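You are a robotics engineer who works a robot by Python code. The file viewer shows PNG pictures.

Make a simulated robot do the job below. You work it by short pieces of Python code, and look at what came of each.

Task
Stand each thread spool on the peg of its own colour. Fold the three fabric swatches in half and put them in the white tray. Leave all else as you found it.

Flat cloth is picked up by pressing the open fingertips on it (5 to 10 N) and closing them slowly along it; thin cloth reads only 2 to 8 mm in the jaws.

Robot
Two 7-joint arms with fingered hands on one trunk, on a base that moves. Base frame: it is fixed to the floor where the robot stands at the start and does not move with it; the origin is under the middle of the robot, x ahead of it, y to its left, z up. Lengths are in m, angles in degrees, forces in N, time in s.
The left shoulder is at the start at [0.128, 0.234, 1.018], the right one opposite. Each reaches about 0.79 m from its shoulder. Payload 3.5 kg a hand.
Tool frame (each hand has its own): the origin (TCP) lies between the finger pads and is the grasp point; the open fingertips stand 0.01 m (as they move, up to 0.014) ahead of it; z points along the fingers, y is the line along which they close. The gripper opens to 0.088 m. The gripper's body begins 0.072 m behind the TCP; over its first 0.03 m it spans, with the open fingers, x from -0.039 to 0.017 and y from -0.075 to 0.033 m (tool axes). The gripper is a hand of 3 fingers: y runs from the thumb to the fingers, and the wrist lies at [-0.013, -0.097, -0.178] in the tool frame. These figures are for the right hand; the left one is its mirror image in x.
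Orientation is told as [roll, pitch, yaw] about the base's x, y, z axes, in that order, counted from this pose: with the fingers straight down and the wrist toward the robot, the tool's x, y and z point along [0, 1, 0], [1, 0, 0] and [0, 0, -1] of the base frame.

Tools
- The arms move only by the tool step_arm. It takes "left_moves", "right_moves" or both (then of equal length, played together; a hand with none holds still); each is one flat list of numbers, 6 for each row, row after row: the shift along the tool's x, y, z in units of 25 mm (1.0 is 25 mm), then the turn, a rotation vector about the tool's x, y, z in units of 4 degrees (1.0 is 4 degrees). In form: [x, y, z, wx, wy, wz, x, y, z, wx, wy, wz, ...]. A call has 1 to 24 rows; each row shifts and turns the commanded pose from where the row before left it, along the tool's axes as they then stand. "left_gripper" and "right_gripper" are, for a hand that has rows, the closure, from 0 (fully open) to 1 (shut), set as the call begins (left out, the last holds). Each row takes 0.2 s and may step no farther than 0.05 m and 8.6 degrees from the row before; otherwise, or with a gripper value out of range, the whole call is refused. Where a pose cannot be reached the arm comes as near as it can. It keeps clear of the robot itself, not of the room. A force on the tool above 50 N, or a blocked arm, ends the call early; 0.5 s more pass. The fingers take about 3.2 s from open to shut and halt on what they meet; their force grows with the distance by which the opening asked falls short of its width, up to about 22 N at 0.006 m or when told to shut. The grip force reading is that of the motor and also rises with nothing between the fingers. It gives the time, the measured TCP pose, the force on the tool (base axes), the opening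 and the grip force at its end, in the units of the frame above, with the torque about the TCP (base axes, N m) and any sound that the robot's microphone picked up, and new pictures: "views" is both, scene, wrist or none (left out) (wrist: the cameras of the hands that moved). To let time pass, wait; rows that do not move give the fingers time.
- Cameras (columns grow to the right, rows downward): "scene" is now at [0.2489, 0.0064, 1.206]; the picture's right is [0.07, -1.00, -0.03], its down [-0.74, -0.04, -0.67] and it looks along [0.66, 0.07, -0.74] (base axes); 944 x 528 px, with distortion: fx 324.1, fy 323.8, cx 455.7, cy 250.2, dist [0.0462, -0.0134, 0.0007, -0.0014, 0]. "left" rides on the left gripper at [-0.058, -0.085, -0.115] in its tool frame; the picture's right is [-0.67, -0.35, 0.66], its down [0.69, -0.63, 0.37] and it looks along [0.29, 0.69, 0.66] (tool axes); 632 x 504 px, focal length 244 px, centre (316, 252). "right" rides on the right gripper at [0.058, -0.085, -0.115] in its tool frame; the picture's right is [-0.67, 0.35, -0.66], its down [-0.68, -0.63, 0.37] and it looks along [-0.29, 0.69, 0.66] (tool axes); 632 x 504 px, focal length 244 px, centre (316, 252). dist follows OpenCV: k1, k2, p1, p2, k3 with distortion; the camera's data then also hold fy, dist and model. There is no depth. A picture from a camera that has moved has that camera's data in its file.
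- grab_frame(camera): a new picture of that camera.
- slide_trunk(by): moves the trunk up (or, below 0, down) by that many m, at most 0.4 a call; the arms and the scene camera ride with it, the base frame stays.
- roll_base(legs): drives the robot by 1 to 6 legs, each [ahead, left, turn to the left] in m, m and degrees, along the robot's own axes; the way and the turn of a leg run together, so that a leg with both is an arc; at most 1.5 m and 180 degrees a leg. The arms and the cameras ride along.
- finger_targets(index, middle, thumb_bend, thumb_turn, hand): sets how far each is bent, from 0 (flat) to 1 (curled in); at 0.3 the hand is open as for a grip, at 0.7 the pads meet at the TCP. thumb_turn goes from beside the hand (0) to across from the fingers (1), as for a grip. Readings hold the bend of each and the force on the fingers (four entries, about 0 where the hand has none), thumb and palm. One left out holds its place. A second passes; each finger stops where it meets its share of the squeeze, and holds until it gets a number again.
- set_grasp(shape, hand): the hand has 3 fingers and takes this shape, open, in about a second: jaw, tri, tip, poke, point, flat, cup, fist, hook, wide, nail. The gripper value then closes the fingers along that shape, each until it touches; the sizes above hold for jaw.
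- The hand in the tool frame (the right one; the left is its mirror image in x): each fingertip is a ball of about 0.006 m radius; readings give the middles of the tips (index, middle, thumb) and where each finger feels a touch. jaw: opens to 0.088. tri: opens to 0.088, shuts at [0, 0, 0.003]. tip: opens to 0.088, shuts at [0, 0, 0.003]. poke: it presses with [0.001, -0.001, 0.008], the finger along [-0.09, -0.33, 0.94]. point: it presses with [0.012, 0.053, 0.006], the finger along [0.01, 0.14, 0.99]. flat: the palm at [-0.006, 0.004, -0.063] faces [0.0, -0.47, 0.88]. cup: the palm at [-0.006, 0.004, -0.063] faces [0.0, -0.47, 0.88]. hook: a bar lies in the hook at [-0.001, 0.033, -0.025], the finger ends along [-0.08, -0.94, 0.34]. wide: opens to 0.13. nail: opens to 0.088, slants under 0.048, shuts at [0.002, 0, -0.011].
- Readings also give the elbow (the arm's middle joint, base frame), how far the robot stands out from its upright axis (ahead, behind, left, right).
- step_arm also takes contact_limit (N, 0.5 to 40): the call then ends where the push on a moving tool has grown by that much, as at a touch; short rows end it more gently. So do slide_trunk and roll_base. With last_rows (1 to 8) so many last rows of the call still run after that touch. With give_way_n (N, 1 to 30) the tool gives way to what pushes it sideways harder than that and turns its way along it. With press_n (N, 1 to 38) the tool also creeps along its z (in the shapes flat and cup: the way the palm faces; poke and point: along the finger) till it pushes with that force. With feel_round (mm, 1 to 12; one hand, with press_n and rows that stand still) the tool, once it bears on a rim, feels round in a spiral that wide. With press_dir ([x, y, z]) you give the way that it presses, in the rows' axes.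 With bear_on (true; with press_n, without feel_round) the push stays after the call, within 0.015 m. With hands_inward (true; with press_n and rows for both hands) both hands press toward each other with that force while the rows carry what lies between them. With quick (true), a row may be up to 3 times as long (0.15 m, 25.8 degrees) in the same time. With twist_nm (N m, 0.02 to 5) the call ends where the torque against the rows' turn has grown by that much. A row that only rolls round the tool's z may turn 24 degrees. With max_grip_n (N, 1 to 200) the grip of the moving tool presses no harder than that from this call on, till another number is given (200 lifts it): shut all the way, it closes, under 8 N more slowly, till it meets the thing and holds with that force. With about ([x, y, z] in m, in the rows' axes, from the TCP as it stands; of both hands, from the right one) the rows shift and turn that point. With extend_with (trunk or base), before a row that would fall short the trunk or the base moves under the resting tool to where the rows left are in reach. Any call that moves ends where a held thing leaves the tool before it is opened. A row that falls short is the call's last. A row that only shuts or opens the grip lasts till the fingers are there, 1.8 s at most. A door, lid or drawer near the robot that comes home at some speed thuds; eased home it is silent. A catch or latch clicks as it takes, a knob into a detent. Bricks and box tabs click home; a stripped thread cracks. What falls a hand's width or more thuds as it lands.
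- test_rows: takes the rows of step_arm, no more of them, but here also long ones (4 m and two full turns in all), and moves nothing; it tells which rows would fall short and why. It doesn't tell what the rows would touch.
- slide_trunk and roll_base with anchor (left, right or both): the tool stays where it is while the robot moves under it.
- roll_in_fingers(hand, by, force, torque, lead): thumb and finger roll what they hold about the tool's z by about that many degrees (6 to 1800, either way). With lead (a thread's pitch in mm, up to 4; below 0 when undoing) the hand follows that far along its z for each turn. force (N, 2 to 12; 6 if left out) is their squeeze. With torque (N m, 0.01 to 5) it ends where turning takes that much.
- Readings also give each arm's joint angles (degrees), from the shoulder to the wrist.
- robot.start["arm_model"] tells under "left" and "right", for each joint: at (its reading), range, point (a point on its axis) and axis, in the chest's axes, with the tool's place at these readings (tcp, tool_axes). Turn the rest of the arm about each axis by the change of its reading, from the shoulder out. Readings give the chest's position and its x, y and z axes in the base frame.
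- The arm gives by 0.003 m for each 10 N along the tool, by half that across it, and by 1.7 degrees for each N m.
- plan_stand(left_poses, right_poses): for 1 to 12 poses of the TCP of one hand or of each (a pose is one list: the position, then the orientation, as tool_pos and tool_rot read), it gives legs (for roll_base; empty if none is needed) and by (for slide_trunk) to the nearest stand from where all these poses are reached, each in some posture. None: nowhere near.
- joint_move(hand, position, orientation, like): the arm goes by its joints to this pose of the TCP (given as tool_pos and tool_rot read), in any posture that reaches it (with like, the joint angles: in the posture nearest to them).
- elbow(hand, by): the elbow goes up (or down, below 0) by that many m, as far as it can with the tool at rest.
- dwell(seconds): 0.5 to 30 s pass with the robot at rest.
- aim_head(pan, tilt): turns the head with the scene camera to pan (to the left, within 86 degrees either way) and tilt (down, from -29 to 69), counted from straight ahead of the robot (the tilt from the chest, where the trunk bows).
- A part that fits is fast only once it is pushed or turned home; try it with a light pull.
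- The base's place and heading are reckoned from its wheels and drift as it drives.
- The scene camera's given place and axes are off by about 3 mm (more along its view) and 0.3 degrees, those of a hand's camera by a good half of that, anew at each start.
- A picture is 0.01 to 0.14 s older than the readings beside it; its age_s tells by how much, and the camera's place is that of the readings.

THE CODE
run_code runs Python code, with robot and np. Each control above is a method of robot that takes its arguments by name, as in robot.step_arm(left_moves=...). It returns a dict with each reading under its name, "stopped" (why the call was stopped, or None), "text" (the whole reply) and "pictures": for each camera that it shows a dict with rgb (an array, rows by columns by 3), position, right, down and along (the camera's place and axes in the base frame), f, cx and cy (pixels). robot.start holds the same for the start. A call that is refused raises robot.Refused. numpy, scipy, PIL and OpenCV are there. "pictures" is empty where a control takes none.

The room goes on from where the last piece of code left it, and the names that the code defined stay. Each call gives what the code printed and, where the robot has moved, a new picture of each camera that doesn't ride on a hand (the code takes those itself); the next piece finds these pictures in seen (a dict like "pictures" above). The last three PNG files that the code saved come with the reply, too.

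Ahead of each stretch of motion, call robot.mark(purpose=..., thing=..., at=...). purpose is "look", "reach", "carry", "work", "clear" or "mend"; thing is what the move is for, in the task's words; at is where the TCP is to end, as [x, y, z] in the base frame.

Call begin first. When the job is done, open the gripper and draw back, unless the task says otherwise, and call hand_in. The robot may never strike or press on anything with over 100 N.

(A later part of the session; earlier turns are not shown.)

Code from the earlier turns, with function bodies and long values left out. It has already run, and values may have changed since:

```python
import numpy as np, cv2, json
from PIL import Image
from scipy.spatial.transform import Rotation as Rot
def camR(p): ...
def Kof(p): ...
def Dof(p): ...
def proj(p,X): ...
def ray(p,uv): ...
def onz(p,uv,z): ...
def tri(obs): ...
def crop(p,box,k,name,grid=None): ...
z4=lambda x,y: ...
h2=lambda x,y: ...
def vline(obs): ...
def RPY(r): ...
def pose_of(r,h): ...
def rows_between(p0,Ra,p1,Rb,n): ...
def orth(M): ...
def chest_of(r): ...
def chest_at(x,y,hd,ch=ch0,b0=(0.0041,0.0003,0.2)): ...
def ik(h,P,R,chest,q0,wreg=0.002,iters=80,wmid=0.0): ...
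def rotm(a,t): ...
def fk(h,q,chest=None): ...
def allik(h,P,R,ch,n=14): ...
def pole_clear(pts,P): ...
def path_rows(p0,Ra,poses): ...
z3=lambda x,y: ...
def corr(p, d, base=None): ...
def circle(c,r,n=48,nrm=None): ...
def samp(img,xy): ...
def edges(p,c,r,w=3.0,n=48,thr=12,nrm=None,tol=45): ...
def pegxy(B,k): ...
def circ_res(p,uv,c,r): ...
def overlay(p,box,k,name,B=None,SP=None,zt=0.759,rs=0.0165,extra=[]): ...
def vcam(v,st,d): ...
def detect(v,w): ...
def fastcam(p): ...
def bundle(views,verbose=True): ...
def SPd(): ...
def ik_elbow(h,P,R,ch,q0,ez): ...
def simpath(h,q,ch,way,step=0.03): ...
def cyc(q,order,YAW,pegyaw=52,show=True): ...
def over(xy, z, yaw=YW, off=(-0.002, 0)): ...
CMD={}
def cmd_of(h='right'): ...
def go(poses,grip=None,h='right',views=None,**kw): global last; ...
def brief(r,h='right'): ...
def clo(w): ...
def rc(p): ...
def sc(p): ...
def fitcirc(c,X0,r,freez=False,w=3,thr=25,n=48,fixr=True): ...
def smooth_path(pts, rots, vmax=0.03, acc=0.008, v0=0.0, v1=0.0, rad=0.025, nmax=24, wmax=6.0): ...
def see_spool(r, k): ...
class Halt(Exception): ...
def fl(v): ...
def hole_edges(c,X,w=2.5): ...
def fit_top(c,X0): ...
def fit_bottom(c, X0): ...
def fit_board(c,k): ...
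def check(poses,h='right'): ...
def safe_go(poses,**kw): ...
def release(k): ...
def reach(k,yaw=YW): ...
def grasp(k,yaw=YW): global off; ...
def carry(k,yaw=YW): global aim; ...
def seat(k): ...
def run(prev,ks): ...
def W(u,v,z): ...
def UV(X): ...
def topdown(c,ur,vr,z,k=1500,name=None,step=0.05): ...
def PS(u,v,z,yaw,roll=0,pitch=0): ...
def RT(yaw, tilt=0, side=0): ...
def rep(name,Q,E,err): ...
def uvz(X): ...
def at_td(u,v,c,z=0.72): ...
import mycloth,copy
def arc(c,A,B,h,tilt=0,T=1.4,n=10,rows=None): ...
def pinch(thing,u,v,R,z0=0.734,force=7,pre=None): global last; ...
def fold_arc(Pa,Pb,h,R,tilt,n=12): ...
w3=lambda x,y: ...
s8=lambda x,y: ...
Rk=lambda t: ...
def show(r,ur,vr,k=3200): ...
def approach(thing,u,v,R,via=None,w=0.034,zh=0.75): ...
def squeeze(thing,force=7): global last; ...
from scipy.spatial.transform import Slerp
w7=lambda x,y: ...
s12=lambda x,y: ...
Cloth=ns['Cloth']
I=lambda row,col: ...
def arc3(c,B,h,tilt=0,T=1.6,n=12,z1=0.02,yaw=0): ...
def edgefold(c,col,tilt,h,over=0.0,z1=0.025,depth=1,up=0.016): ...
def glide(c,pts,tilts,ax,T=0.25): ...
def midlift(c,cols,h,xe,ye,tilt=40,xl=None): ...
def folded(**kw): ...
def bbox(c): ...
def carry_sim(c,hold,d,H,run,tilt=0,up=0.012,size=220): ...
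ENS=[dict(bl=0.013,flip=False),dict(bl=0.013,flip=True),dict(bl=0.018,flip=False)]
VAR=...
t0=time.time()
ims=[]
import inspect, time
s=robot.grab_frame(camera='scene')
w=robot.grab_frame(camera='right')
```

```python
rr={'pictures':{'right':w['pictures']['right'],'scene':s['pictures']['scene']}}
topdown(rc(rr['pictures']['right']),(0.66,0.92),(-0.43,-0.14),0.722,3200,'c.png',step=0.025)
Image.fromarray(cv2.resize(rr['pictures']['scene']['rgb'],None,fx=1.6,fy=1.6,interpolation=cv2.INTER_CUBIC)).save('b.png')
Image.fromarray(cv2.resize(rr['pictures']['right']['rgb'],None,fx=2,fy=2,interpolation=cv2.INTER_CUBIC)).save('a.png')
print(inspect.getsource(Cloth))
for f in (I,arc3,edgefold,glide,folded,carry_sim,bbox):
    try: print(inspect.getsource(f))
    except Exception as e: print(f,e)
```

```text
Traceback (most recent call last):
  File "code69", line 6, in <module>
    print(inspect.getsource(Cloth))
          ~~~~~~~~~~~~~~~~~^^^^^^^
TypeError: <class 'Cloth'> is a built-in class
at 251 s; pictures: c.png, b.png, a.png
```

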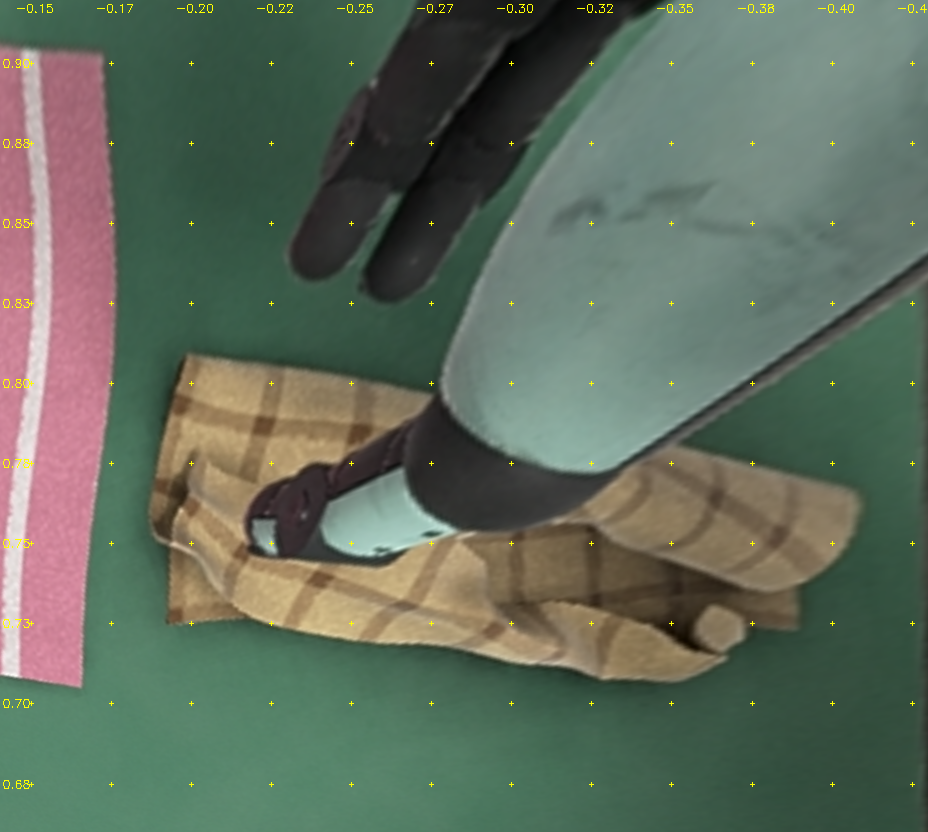

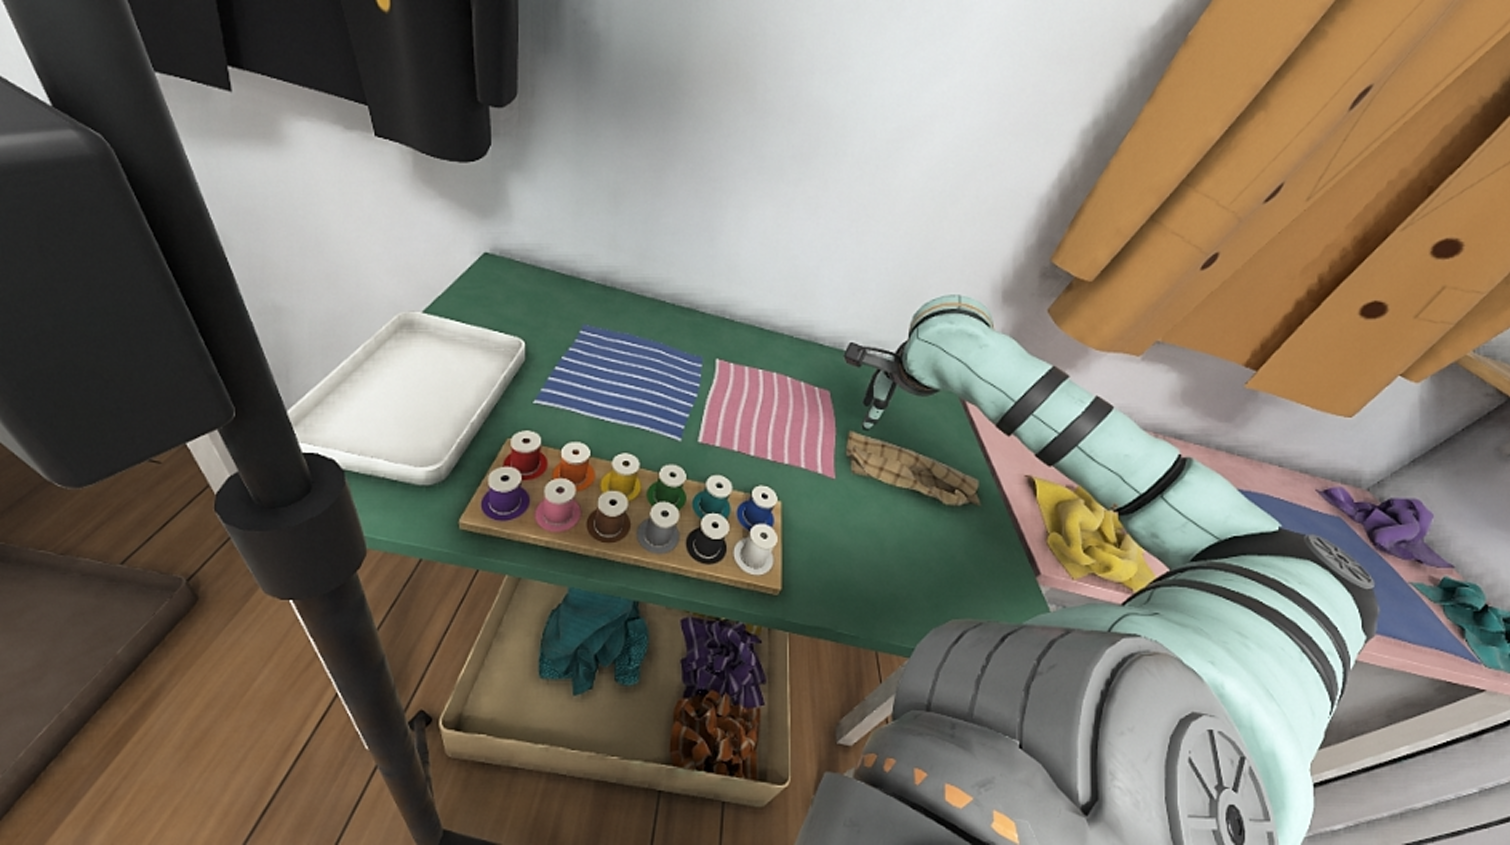

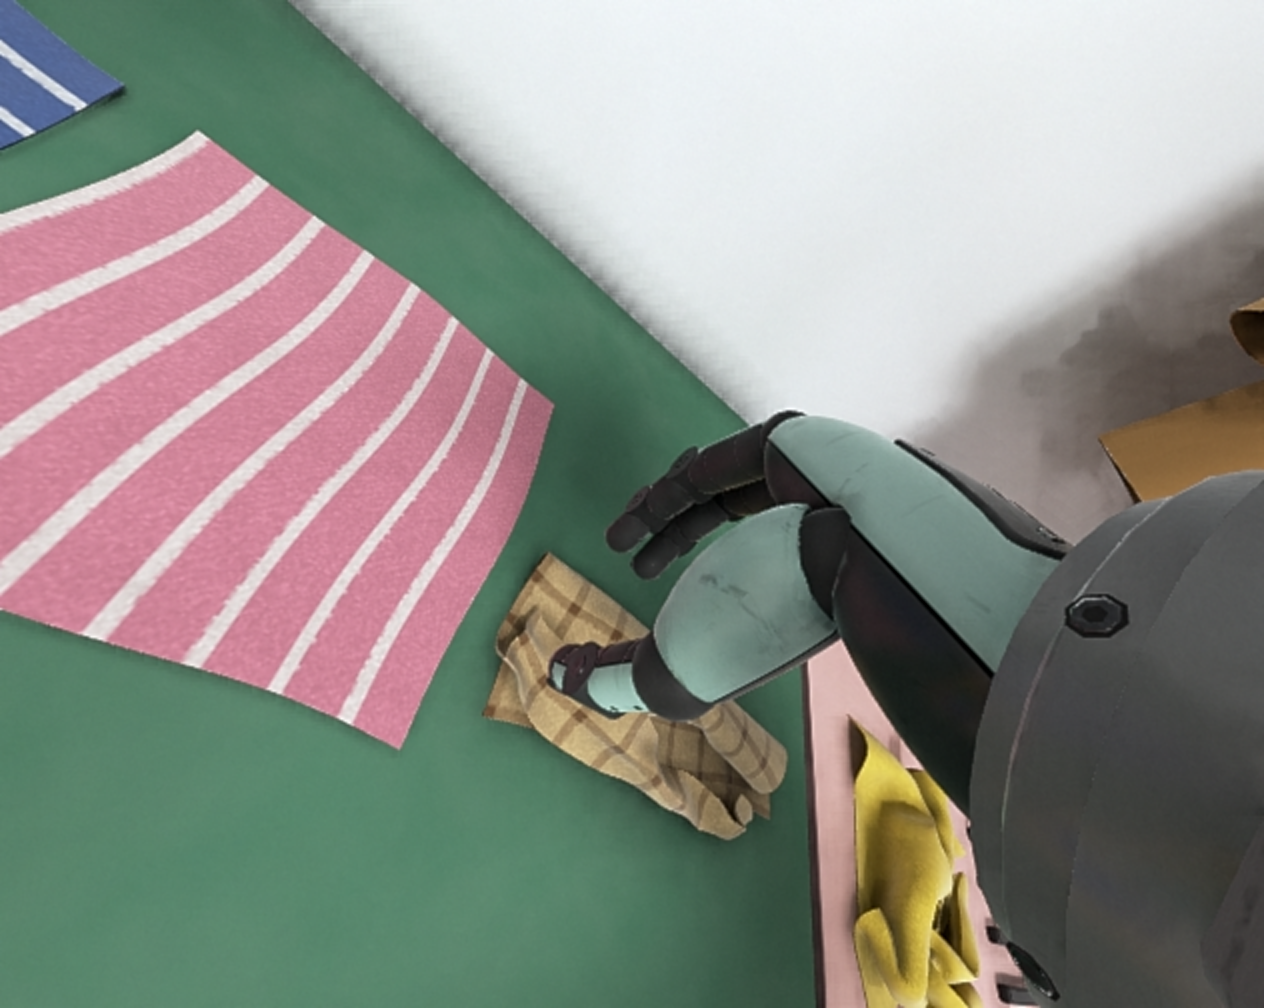

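```python
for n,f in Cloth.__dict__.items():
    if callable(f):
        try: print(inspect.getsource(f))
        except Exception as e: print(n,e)
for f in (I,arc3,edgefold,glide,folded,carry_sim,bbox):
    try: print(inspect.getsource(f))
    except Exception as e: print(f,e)
import os; print(os.cpu_count())
try:
    import numba; print('numba',numba.__version__)
except Exception as e: print(e)
import shutil; print(shutil.which('gcc'),shutil.which('cc'))
```

```text
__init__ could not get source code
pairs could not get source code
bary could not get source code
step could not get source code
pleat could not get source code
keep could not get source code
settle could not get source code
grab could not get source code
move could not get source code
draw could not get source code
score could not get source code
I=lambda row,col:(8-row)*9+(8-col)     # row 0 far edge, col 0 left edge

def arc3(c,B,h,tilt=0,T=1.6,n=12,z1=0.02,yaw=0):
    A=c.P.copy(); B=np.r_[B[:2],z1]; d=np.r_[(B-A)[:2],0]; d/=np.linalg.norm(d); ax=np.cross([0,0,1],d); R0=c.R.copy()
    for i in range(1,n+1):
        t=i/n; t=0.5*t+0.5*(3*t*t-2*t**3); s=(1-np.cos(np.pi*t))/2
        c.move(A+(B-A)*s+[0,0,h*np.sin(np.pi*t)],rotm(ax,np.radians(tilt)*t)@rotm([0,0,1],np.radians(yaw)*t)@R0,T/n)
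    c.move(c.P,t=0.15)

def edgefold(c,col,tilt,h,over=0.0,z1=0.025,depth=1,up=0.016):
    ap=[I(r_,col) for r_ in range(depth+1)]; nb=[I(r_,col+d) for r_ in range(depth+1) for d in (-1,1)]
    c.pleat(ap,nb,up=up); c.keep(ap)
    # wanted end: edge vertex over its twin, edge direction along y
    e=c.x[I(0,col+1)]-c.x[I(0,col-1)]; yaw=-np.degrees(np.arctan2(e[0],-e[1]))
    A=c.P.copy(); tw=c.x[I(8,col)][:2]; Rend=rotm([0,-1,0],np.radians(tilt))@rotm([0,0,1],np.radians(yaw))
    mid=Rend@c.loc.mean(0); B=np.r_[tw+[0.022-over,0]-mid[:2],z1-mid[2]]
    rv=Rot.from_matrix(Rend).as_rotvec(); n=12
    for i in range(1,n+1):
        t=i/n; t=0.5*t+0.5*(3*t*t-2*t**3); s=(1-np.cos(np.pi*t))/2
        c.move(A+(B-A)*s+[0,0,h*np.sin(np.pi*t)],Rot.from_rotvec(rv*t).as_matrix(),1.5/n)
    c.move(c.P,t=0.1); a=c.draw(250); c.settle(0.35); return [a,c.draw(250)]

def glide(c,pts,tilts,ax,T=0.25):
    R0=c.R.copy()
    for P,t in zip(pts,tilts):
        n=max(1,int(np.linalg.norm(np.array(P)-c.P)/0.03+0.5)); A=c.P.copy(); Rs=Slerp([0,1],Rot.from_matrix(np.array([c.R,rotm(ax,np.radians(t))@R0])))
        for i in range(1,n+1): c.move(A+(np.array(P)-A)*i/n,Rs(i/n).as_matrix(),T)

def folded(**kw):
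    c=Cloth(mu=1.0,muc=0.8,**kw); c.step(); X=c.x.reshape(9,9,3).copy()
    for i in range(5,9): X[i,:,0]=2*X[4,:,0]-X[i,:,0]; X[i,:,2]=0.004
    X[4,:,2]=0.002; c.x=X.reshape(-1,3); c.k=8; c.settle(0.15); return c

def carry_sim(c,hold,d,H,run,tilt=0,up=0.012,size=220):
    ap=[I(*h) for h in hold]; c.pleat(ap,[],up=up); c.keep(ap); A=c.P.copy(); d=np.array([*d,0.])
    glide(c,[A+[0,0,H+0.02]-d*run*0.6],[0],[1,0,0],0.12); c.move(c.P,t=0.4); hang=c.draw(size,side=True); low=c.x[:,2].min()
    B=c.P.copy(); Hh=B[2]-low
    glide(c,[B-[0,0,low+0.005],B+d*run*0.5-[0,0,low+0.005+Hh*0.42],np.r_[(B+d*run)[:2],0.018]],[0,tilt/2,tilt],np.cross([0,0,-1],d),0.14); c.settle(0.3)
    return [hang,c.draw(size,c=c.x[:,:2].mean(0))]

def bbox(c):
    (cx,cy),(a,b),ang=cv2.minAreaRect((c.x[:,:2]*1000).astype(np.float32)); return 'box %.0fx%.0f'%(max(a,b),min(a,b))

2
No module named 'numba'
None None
at 251 s; pictures: none, as the robot has not moved
```

```python
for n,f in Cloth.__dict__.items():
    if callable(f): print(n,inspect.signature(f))
t0=time.time(); rows=[]
for tilt in (45,65,90,115):
    c=Cloth(mu=1.0,muc=0.8,ks=40000,kd=1,bl=0.015); c.step()
    a=edgefold(c,1,tilt,0.08); b=edgefold(c,7,tilt,0.07)
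    print(tilt,c.score(),bbox(c),round(time.time()-t0,1)); rows.append(np.hstack(a+b))
Image.fromarray(np.vstack(rows)).save('a.png')
```

```text
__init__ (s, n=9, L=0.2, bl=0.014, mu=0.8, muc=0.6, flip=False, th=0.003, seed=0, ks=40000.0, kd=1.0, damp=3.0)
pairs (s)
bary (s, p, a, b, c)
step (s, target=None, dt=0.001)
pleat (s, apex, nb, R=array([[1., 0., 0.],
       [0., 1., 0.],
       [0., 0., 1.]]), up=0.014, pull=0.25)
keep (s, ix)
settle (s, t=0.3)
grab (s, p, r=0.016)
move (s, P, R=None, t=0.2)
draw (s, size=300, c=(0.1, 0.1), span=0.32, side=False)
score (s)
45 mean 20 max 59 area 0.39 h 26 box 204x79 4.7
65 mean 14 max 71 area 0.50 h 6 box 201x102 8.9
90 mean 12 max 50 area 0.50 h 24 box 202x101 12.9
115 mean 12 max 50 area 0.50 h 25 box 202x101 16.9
at 251 s; pictures: a.png
```

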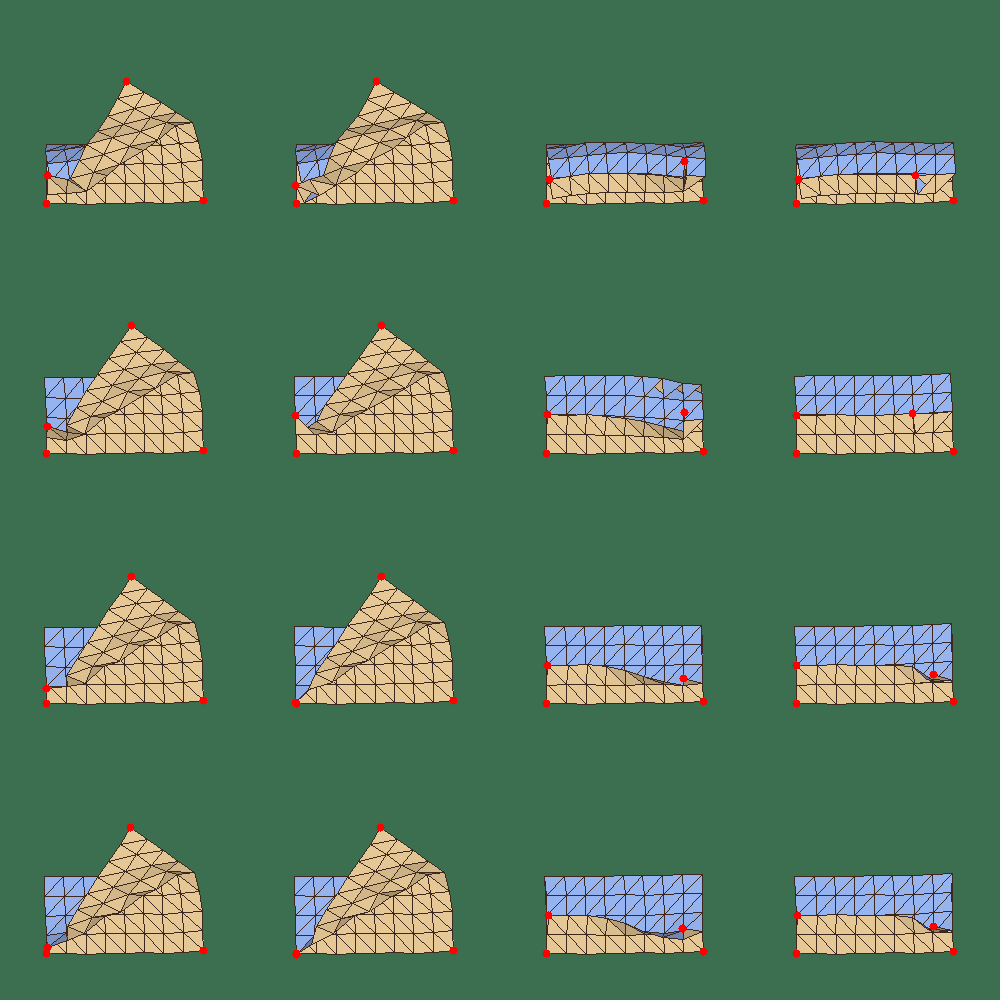

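```python
import copy
def newc(**kw):
    k=dict(mu=1.0,muc=0.8,ks=40000,kd=1,bl=0.015); k.update(kw); c=Cloth(**k); c.step(); return c
def follow(c,pts,Rend,T=1.6,n=16,snap=None):
    from scipy.interpolate import CubicSpline
    P=np.array([c.P]+[np.array(p,float) for p in pts]); s=np.r_[0,np.cumsum(np.linalg.norm(np.diff(P,axis=0),axis=1))]; cs=CubicSpline(s,P,bc_type='natural')
    rv=Rot.from_matrix(Rend@c.R.T).as_rotvec(); R0=c.R.copy(); out=[]
    for i in range(1,n+1):
        t=i/n; t=0.5*t+0.5*(3*t*t-2*t**3)
        c.move(cs(t*s[-1]),Rot.from_rotvec(rv*t).as_matrix()@R0,T/n)
        if snap and i in snap: out.append(c.draw(220))
    c.move(c.P,t=0.1); return out
def roll(a,yaw=0): return rotm([0,-1,0],np.radians(a))@rotm([0,0,1],np.radians(yaw))
def grip_par(c,col,row=0):
    ap=[I(0,col),I(1,col)]; c.pleat(ap,[I(r_,col+d) for r_ in (0,1) for d in (-1,1)],up=0.016); c.keep(ap)
t0=time.time(); rows=[]
for flip in (False,True):
  for via in ([(0.16,0.16,0.06),(0.10,0.135,0.075),(0.055,0.125,0.045),(0.035,0.15,0.03),(0.028,0.178,0.025)],[(0.15,0.15,0.06),(0.08,0.11,0.065),(0.035,0.09,0.03),(0.02,0.14,0.025),(0.025,0.178,0.025)]):
    c=newc(flip=flip); grip_par(c,1); 
    a=follow(c,via,roll(65),T=2.0,snap=(6,9,12,16)); c.settle(0.3); a.append(c.draw(220)); rows.append(np.hstack(a)); print(c.x[I(0,8)].round(3),c.x[I(0,0)].round(3),round(time.time()-t0,1))
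Image.fromarray(np.vstack(rows)).save('a.png')
```

```text
[0.1   0.015 0.005] [0.046 0.202 0.006] 1.7
[0.104 0.045 0.003] [-0.006  0.19   0.003] 3.5
[0.001 0.    0.003] [0.049 0.15  0.005] 5.2
[ 0.001 -0.001  0.003] [0.049 0.149 0.005] 7.1
at 251 s; pictures: a.png
```

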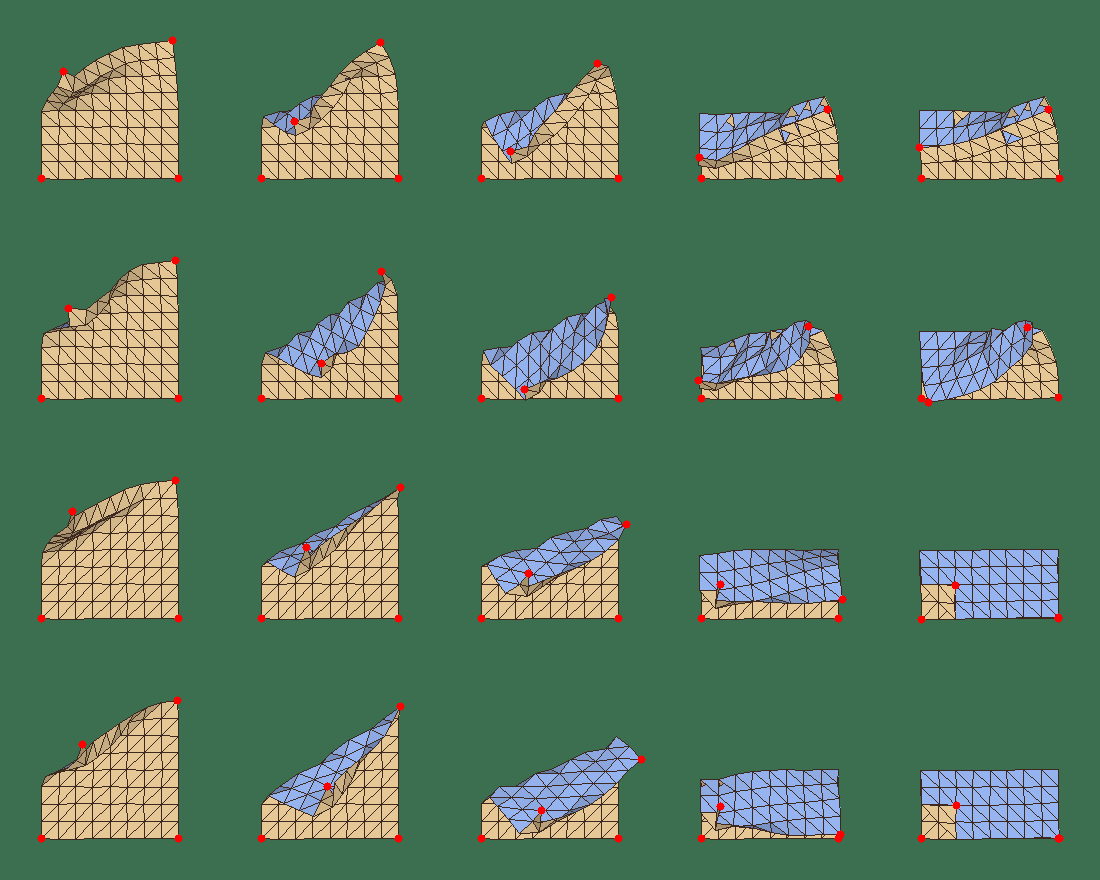

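```python
from multiprocessing import Pool
def trial(a):
    flip,ro,yaw,end,kw=a
    c=newc(flip=flip,**kw); grip_par(c,1)
    follow(c,[(0.15,0.15,0.06),(0.08,0.11,0.065),(0.035,0.095,0.035),(0.018,0.135,0.028),end],rotm([0,0,1],np.radians(yaw))@roll(ro),T=2.0)
    a=c.draw(200); c.settle(0.35); return np.vstack([a,c.draw(200)]),c.score()
t0=time.time(); jobs=[(f,ro,yaw,end,{}) for f in (False,True) for ro,yaw,end in ((65,0,(0.012,0.175,0.025)),(65,-35,(0.012,0.175,0.025)),(65,35,(0.012,0.175,0.025)),(95,0,(0.018,0.175,0.025)),(95,-35,(0.018,0.175,0.025)),(95,35,(0.018,0.175,0.025)),(120,0,(0.015,0.175,0.025)))]
res=[trial(j) for j in jobs]
for j,r_ in zip(jobs,res): print(j[:3],r_[1])
Image.fromarray(np.vstack([np.hstack([r_[0] for r_ in res[:7]]),np.hstack([r_[0] for r_ in res[7:]])])).save('a.png'); print(time.time()-t0)
```

```text
(False, 65, 0) mean 7 max 49 area 0.51 h 22
(False, 65, -35) mean 35 max 116 area 0.48 h 28
(False, 65, 35) mean 38 max 109 area 0.48 h 24
(False, 95, 0) mean 32 max 113 area 0.50 h 29
(False, 95, -35) mean 31 max 105 area 0.49 h 33
(False, 95, 35) mean 33 max 109 area 0.50 h 30
(False, 120, 0) mean 30 max 106 area 0.52 h 32
(True, 65, 0) mean 13 max 65 area 0.48 h 24
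(True, 65, -35) mean 8 max 71 area 0.51 h 6
(True, 65, 35) mean 13 max 34 area 0.48 h 24
(True, 95, 0) mean 6 max 70 area 0.51 h 5
(True, 95, -35) mean 5 max 70 area 0.51 h 5
(True, 95, 35) mean 12 max 73 area 0.52 h 18
(True, 120, 0) mean 4 max 36 area 0.51 h 5
23.416884660720825
at 251 s; pictures: a.png
```

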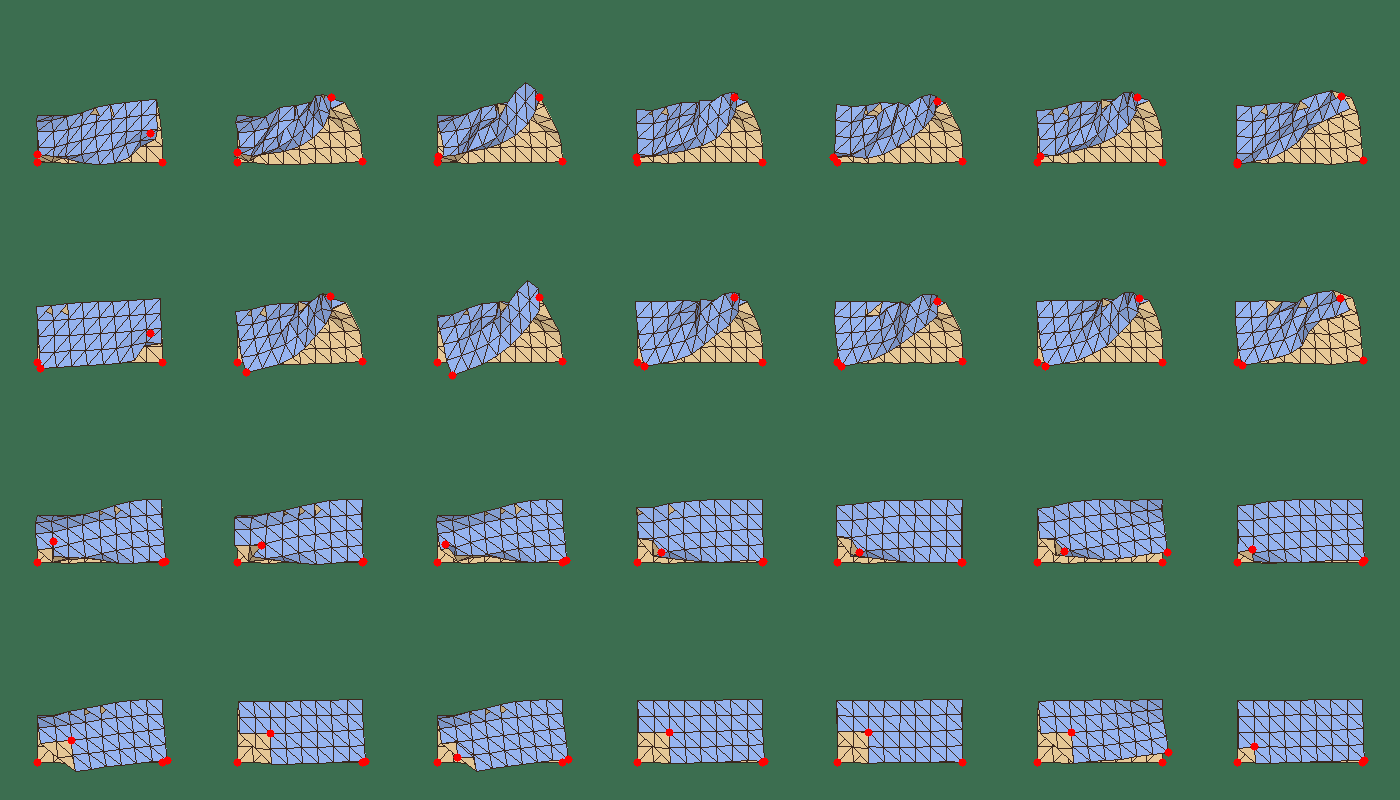

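```python
def grip_perp(c,cols=(0,1)):
    ap=[I(1,k) for k in cols]; c.pleat(ap,[I(r_,k) for r_ in (0,2) for k in cols],up=0.016); c.keep(ap)
def t2(a):
    kw,=a
    c=newc(**kw); grip_perp(c); arc3(c,np.array([0.0,0.189]),0.05,tilt=25); c.settle(0.3); d1=c.draw(230); s1=c.x[I(0,8)].round(3)
    c=newc(**kw); grip_par(c,1); follow(c,[(0.15,0.15,0.06),(0.08,0.11,0.065),(0.035,0.095,0.035),(0.018,0.135,0.028),(0.012,0.175,0.025)],roll(65),T=2.0); c.settle(0.35)
    return np.vstack([d1,c.draw(230)]),s1,c.score()
jobs=[(dict(flip=f,kd=kd),) for kd in (1,0.1,0.01) for f in (False,True)]
t0=time.time(); res=[t2(j) for j in jobs]
for j,r_ in zip(jobs,res): print(j,r_[1],r_[2])
Image.fromarray(np.hstack([r_[0] for r_ in res])).save('a.png'); print(time.time()-t0)
```

```text
({'flip': False, 'kd': 1},) [0.152 0.094 0.   ] mean 7 max 49 area 0.51 h 22
({'flip': True, 'kd': 1},) [ 0.053 -0.002  0.005] mean 13 max 65 area 0.48 h 24
({'flip': False, 'kd': 0.1},) [0.151 0.087 0.   ] mean 32 max 97 area 0.50 h 24
({'flip': True, 'kd': 0.1},) [0.087 0.019 0.005] mean 31 max 92 area 0.45 h 33
({'flip': False, 'kd': 0.01},) [0.149 0.081 0.   ] mean 51 max 149 area 0.51 h 16
({'flip': True, 'kd': 0.01},) [0.155 0.077 0.   ] mean 46 max 127 area 0.50 h 21
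19.872243404388428
at 251 s; pictures: a.png
```

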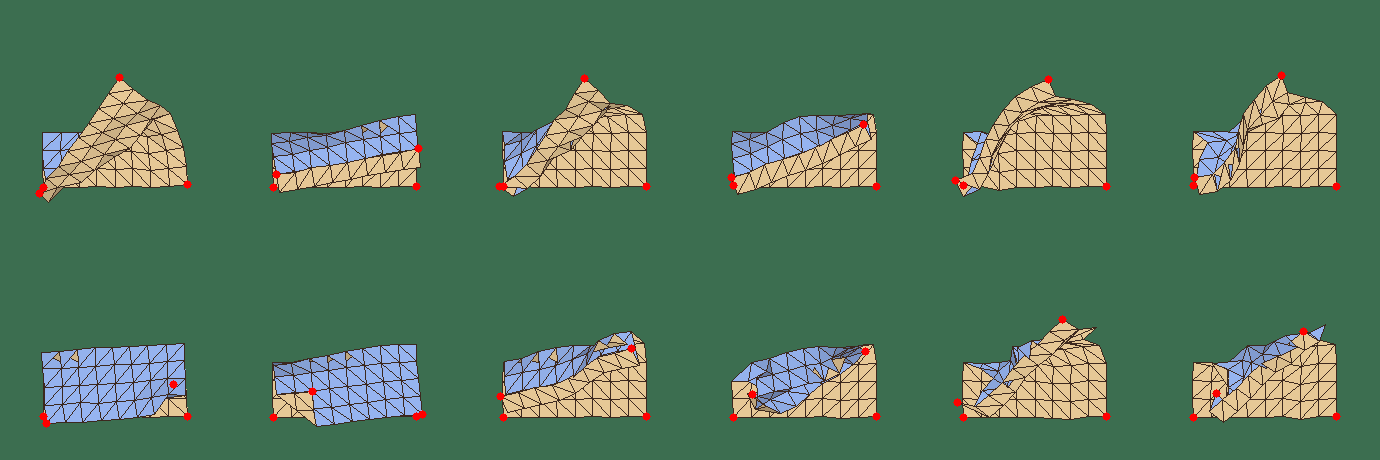

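```python
ss=[robot.grab_frame(camera='scene')['pictures']['scene'] for _ in range(6)]
sm=dict(ss[0]); sm['rgb']=np.mean([x['rgb'] for x in ss],0).astype(np.uint8)
topdown(sc(sm),(0.66,0.95),(-0.22,0.30),0.720,2600,'b.png',step=0.025)
topdown(rc(w['pictures']['right']),(0.66,0.95),(-0.22,0.12),0.720,3200,'c.png',step=0.025)
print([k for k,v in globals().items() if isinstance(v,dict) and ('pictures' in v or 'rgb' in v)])
```

```text
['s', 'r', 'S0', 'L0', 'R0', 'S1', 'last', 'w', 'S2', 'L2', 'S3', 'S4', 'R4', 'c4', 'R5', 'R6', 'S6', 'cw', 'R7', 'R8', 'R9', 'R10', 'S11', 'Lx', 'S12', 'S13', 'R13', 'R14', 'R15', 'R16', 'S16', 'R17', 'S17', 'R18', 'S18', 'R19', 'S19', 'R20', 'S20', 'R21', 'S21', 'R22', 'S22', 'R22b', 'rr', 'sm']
at 251 s; pictures: b.png, c.png
```

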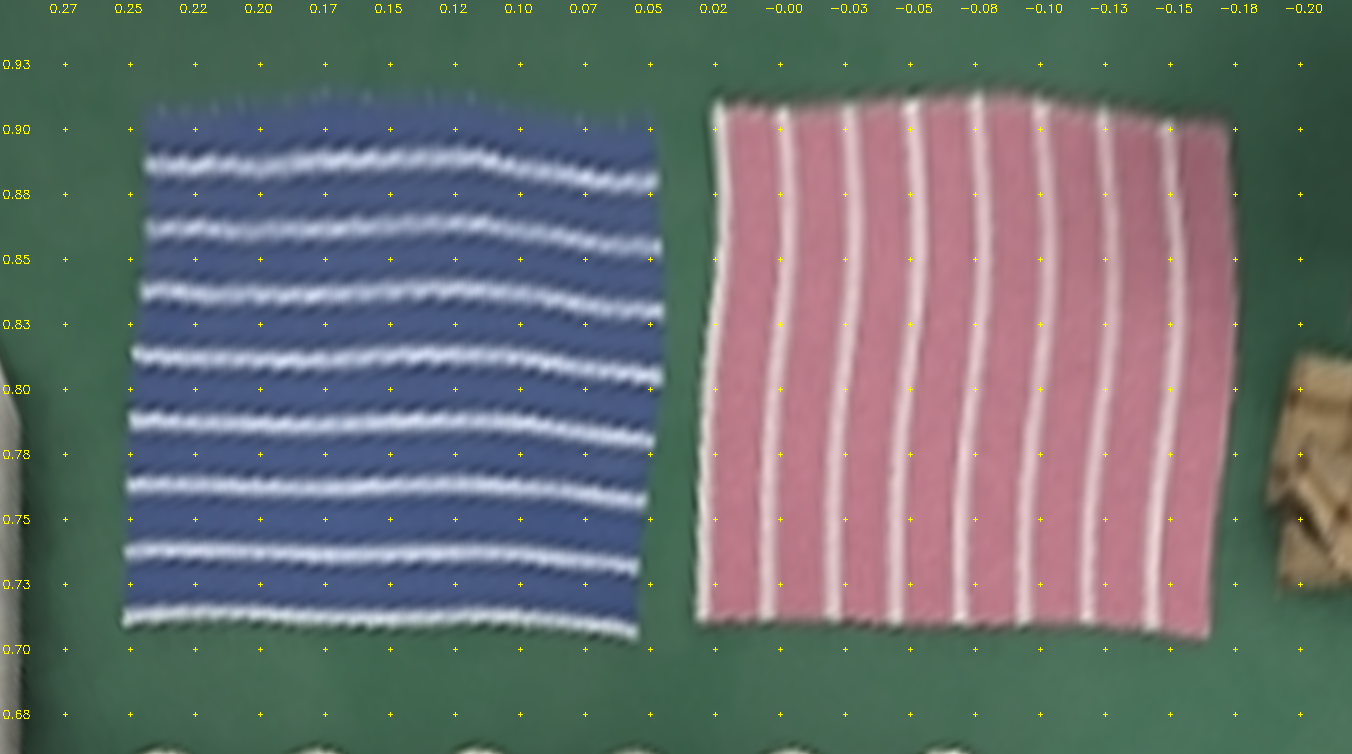

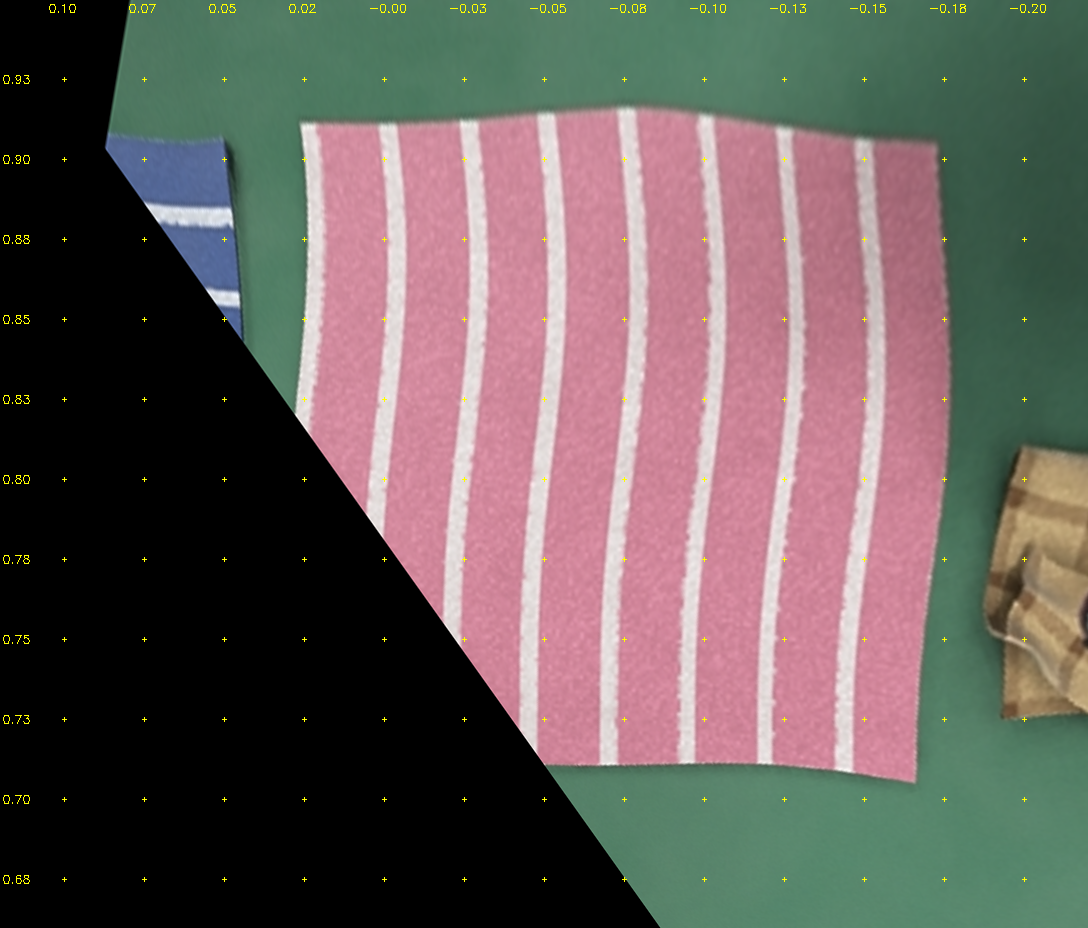

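```python
import os, json, pickle
def mism(c):
    X=c.x.reshape(9,9,3); d=np.linalg.norm((X[:4]-X[:4:-1])[...,:2],axis=2)*1000
    return d.mean(),d.max(),d[0].mean()
def ens(rg):
    return dict(flip=True,bl=rg.uniform(0.011,0.019),kd=float(np.exp(rg.uniform(np.log(0.25),0))),mu=rg.uniform(0.7,1.2),muc=rg.uniform(0.5,1.0))
def run_p(p,col,kw,snap=None):
    c=newc(**kw)
    if col>0: grip_par(c,col)
    else: grip_perp(c)
    R=rotm([0,0,1],np.radians(p[13]))@rotm([1,0,0],np.radians(p[14]))@roll(p[12])
    a=follow(c,np.array(p[:12]).reshape(4,3),R,T=1.6,snap=snap); c.settle(0.35); return c,a
def cem(col,name,gens=14,pop=36,seed=0,m0=None):
    rg=np.random.default_rng(seed); dy=0.025*(max(col,0.5)-1)
    m=np.array([0.15,0.155-dy,0.06, 0.085,0.125-dy,0.07, 0.035,0.125-dy,0.04, 0.010,0.175-dy,0.025, 55,0,0.]) if m0 is None else np.array(m0)
    sd=np.array([0.012,0.02,0.012, 0.015,0.03,0.015, 0.015,0.03,0.012, 0.012,0.012,0.008, 15,25,15.])
    lo=np.array([0,-1,0.02]*4+[0,-60,-30.]); lo[[0,3,6,9]]=-0.04; hi=np.array([1,1,0.14]*4+[65,60,30.])
    for g in range(gens):
        P=np.clip(m+sd*rg.standard_normal((pop,15)),lo,hi); S=[]
        for p in P:
            try: c,_=run_p(p,col,ens(rg)); a,b,e=mism(c); S.append(a+0.15*b)
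            except Exception as ex: S.append(999)
        S=np.nan_to_num(np.array(S),nan=999); o=np.argsort(S)[:10]; m=0.3*m+0.7*P[o].mean(0); sd=0.65*sd+0.35*P[o].std(0)
        with open(name,'a') as f: f.write(json.dumps([g,float(np.median(S)),float(S[o].mean()),m.round(4).tolist(),sd.round(4).tolist()])+'\n')
def bg(fn,*a,**k):
    pid=os.fork()
    if pid==0:
        try: fn(*a,**k)
        finally: os._exit(0)
    return pid
for n in ('cem1.txt','cem2.txt'):
    if os.path.exists(n): os.remove(n)
pids=[bg(cem,1,'cem1.txt'),bg(cem,2,'cem2.txt',seed=1)]
time.sleep(100); print(pids, [open(n).read() for n in ('cem1.txt','cem2.txt') if os.path.exists(n)])
```

```text
[1284, 1285] ['[0, 37.31450471053424, 27.28396811713974, [0.1543, 0.1507, 0.0602, 0.0841, 0.1349, 0.0651, 0.0344, 0.1268, 0.0423, 0.0093, 0.1767, 0.0233, 53.8325, -15.2481, 3.1896], [0.0113, 0.02, 0.0114, 0.0131, 0.0311, 0.0149, 0.0151, 0.0302, 0.0133, 0.011, 0.0112, 0.0063, 13.278, 25.9669, 14.4358]]\n', '[0, 43.74710580248085, 38.06446124147028, [0.1519, 0.1282, 0.0563, 0.0853, 0.11, 0.0658, 0.0338, 0.1058, 0.0349, 0.013, 0.1498, 0.027, 54.1962, -9.3648, -0.3796], [0.0096, 0.0154, 0.0101, 0.0169, 0.0254, 0.0124, 0.0144, 0.0259, 0.0115, 0.0091, 0.0113, 0.0071, 13.1035, 24.0491, 12.1859]]\n']
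at 251 s; pictures: none, as the robot has not moved
```

```python
def tr(poses): return robot.test_rows(right_moves=path_rows(*CMD['right'],poses))['text']
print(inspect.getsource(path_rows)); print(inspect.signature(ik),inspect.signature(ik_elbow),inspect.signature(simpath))
for nm,(u,v) in dict(pinkFL=(0.882,0.012),blueFL=(0.880,0.233)).items():
    for yaw,tilt,side in ((0,0,0),(15,0,0),(0,0,-25),(0,8,0),(0,0,15),(90,0,0)):
        print(nm,yaw,tilt,side,tr([(W(u,v,0.729),RT(yaw,tilt,side))])[:230].replace('\n',' | '))
time.sleep(60)
```

```text
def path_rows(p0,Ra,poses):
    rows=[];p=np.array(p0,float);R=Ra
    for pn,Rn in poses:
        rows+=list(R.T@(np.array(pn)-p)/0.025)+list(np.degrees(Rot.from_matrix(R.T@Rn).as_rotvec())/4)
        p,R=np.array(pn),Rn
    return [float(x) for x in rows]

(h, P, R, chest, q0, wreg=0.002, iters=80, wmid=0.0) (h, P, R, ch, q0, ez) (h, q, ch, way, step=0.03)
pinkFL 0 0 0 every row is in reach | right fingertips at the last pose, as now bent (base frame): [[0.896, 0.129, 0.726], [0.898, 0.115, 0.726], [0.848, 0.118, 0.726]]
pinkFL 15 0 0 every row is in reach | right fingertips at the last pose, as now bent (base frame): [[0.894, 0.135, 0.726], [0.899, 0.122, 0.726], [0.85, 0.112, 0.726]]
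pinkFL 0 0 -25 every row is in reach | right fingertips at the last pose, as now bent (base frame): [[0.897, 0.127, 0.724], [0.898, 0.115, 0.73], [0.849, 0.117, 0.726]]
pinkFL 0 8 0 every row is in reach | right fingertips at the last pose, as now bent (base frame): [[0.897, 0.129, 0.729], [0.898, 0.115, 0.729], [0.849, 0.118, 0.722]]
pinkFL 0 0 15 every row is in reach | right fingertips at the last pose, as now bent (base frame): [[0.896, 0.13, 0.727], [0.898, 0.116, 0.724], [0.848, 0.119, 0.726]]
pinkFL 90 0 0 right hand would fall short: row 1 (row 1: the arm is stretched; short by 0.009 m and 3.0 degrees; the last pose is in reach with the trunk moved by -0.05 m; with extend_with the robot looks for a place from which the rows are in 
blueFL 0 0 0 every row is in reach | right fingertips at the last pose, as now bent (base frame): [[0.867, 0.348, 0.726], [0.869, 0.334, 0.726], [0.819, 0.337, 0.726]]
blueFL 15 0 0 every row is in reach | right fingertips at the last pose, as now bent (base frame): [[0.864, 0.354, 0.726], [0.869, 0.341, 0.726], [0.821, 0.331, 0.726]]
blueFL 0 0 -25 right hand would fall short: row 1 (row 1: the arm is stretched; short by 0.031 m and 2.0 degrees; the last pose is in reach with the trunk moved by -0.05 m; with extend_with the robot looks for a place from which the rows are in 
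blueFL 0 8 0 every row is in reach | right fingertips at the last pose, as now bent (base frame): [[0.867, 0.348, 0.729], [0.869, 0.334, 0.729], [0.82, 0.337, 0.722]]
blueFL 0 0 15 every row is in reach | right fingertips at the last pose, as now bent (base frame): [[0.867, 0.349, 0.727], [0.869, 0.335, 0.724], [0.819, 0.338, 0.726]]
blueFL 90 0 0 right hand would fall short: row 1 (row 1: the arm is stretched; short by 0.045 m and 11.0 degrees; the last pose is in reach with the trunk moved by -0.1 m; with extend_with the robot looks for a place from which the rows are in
at 251 s; pictures: scene
```

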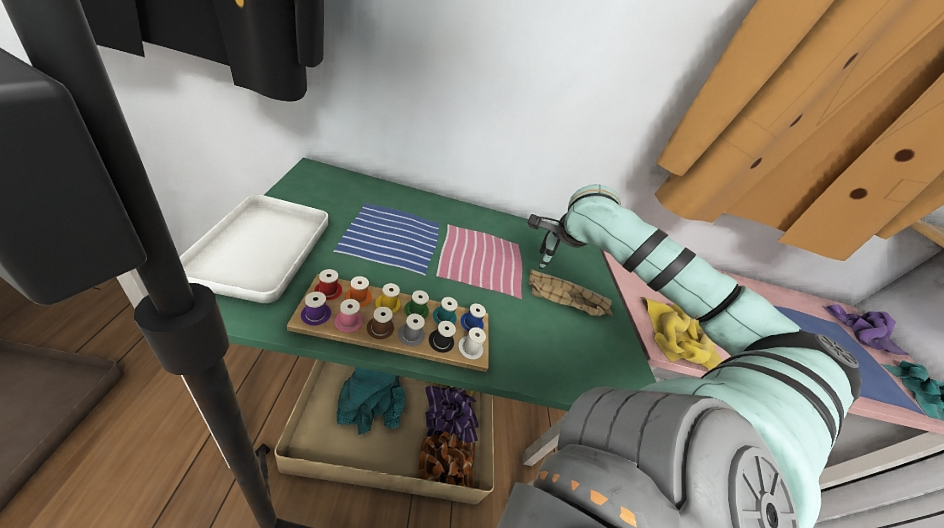

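```python
def prog(*names):
    for n in names:
        L=[json.loads(l) for l in open(n)] if os.path.exists(n) else []
        print(n,[(l[0],round(l[1]),round(l[2])) for l in L]); 
        if L: print('   ',L[-1][3],'\n   ',L[-1][4])
time.sleep(240); prog('cem1.txt','cem2.txt')
```

```text
cem1.txt [(0, 37, 27), (1, 36, 21), (2, 28, 18), (3, 28, 18), (4, 27, 15), (5, 28, 16), (6, 26, 13)]
    [0.1513, 0.1269, 0.0515, 0.0763, 0.1237, 0.0578, 0.0339, 0.1306, 0.0531, 0.017, 0.179, 0.0274, 50.4272, -20.5713, 3.2786] 
    [0.0114, 0.0141, 0.0124, 0.0122, 0.0189, 0.0114, 0.012, 0.0282, 0.0108, 0.007, 0.0057, 0.0046, 10.5889, 18.8955, 15.1845]
cem2.txt [(0, 44, 38), (1, 44, 33), (2, 42, 34), (3, 37, 29), (4, 37, 28), (5, 36, 30)]
    [0.1539, 0.1111, 0.0566, 0.0854, 0.0854, 0.0565, 0.0336, 0.0995, 0.0341, 0.0257, 0.1594, 0.0249, 51.6323, -24.6628, -1.0389] 
    [0.0073, 0.0112, 0.0086, 0.0124, 0.0192, 0.0105, 0.0096, 0.0253, 0.0094, 0.0097, 0.0084, 0.0048, 7.3892, 23.7442, 7.8651]
at 251 s; pictures: none, as the robot has not moved
```

```python
time.sleep(280); prog('cem1.txt','cem2.txt')
```

```text
cem1.txt [(0, 37, 27), (1, 36, 21), (2, 28, 18), (3, 28, 18), (4, 27, 15), (5, 28, 16), (6, 26, 13), (7, 26, 16), (8, 21, 13), (9, 20, 14), (10, 21, 14)]
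    [0.1502, 0.1309, 0.0623, 0.0785, 0.1224, 0.0582, 0.0315, 0.1224, 0.0512, 0.0177, 0.1798, 0.0314, 51.5031, -15.828, 5.0673] 
    [0.0095, 0.0129, 0.0119, 0.0089, 0.0127, 0.0127, 0.0102, 0.0194, 0.0104, 0.005, 0.0047, 0.0043, 7.7496, 16.714, 10.7355]
cem2.txt [(0, 44, 38), (1, 44, 33), (2, 42, 34), (3, 37, 29), (4, 37, 28), (5, 36, 30), (6, 33, 28), (7, 32, 27), (8, 34, 29), (9, 33, 27)]
    [0.1508, 0.1196, 0.0568, 0.0903, 0.0737, 0.056, 0.0371, 0.0919, 0.0378, 0.0275, 0.1635, 0.0257, 55.5317, -24.5809, 6.9879] 
    [0.0058, 0.009, 0.0092, 0.0089, 0.012, 0.0096, 0.0072, 0.0178, 0.0062, 0.0062, 0.0086, 0.0036, 5.9974, 27.161, 6.0905]
at 251 s; pictures: none, as the robot has not moved
```

```python
time.sleep(120); prog('cem1.txt','cem2.txt')
m1=json.loads(open('cem1.txt').readlines()[-1])[3]
rg=np.random.default_rng(5); im=[]
for i in range(12):
    kw=ens(rg); c,a=run_p(m1,1,kw,snap=(16,)); im.append(np.vstack([a[0],c.draw(220)])); print({k:round(float(v),3) for k,v in kw.items()},np.round(mism(c)))
Image.fromarray(np.vstack([np.hstack(im[:6]),np.hstack(im[6:])])).save('a.png')
```

```text
cem1.txt [(0, 37, 27), (1, 36, 21), (2, 28, 18), (3, 28, 18), (4, 27, 15), (5, 28, 16), (6, 26, 13), (7, 26, 16), (8, 21, 13), (9, 20, 14), (10, 21, 14), (11, 24, 15), (12, 22, 16)]
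    [0.1468, 0.1295, 0.0544, 0.0809, 0.1232, 0.054, 0.0326, 0.1094, 0.0494, 0.0175, 0.1793, 0.0324, 54.1484, -19.0488, 7.7187] 
    [0.0086, 0.0121, 0.0125, 0.0078, 0.0103, 0.0108, 0.0101, 0.0199, 0.01, 0.0045, 0.0048, 0.0041, 7.4987, 15.4612, 10.8014]
cem2.txt [(0, 44, 38), (1, 44, 33), (2, 42, 34), (3, 37, 29), (4, 37, 28), (5, 36, 30), (6, 33, 28), (7, 32, 27), (8, 34, 29), (9, 33, 27), (10, 31, 28), (11, 30, 27)]
    [0.1496, 0.1219, 0.0558, 0.0885, 0.0745, 0.0579, 0.0393, 0.0782, 0.0384, 0.0303, 0.1582, 0.026, 53.6651, -25.2783, 5.038] 
    [0.0052, 0.0067, 0.0078, 0.0094, 0.0117, 0.0087, 0.0059, 0.0185, 0.0063, 0.0064, 0.0076, 0.003, 7.1125, 20.5329, 5.5404]
{'flip': 1.0, 'bl': 0.017, 'kd': 0.766, 'mu': 0.958, 'muc': 0.643} [ 7. 72. 15.]
{'flip': 1.0, 'bl': 0.011, 'kd': 0.425, 'mu': 0.904, 'muc': 0.523} [ 9. 71. 13.]
{'flip': 1.0, 'bl': 0.011, 'kd': 0.999, 'mu': 1.026, 'muc': 0.617} [ 4. 36.  7.]
{'flip': 1.0, 'bl': 0.014, 'kd': 0.965, 'mu': 1.149, 'muc': 0.922} [14. 66. 19.]
{'flip': 1.0, 'bl': 0.014, 'kd': 0.495, 'mu': 1.038, 'muc': 0.53} [ 7. 37. 10.]
{'flip': 1.0, 'bl': 0.015, 'kd': 0.364, 'mu': 1.14, 'muc': 0.532} [ 6. 71. 13.]
{'flip': 1.0, 'bl': 0.016, 'kd': 0.835, 'mu': 0.814, 'muc': 0.948} [ 5. 69. 12.]
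{'flip': 1.0, 'bl': 0.018, 'kd': 0.257, 'mu': 1.054, 'muc': 0.501} [ 5. 69. 12.]
{'flip': 1.0, 'bl': 0.015, 'kd': 0.458, 'mu': 0.802, 'muc': 0.662} [ 5. 70. 13.]
{'flip': 1.0, 'bl': 0.017, 'kd': 0.388, 'mu': 0.775, 'muc': 0.849} [ 6. 67. 12.]
{'flip': 1.0, 'bl': 0.015, 'kd': 0.757, 'mu': 0.818, 'muc': 0.66} [ 7. 71. 15.]
{'flip': 1.0, 'bl': 0.017, 'kd': 0.505, 'mu': 0.953, 'muc': 0.618} [ 6. 71. 14.]
at 251 s; pictures: a.png
```

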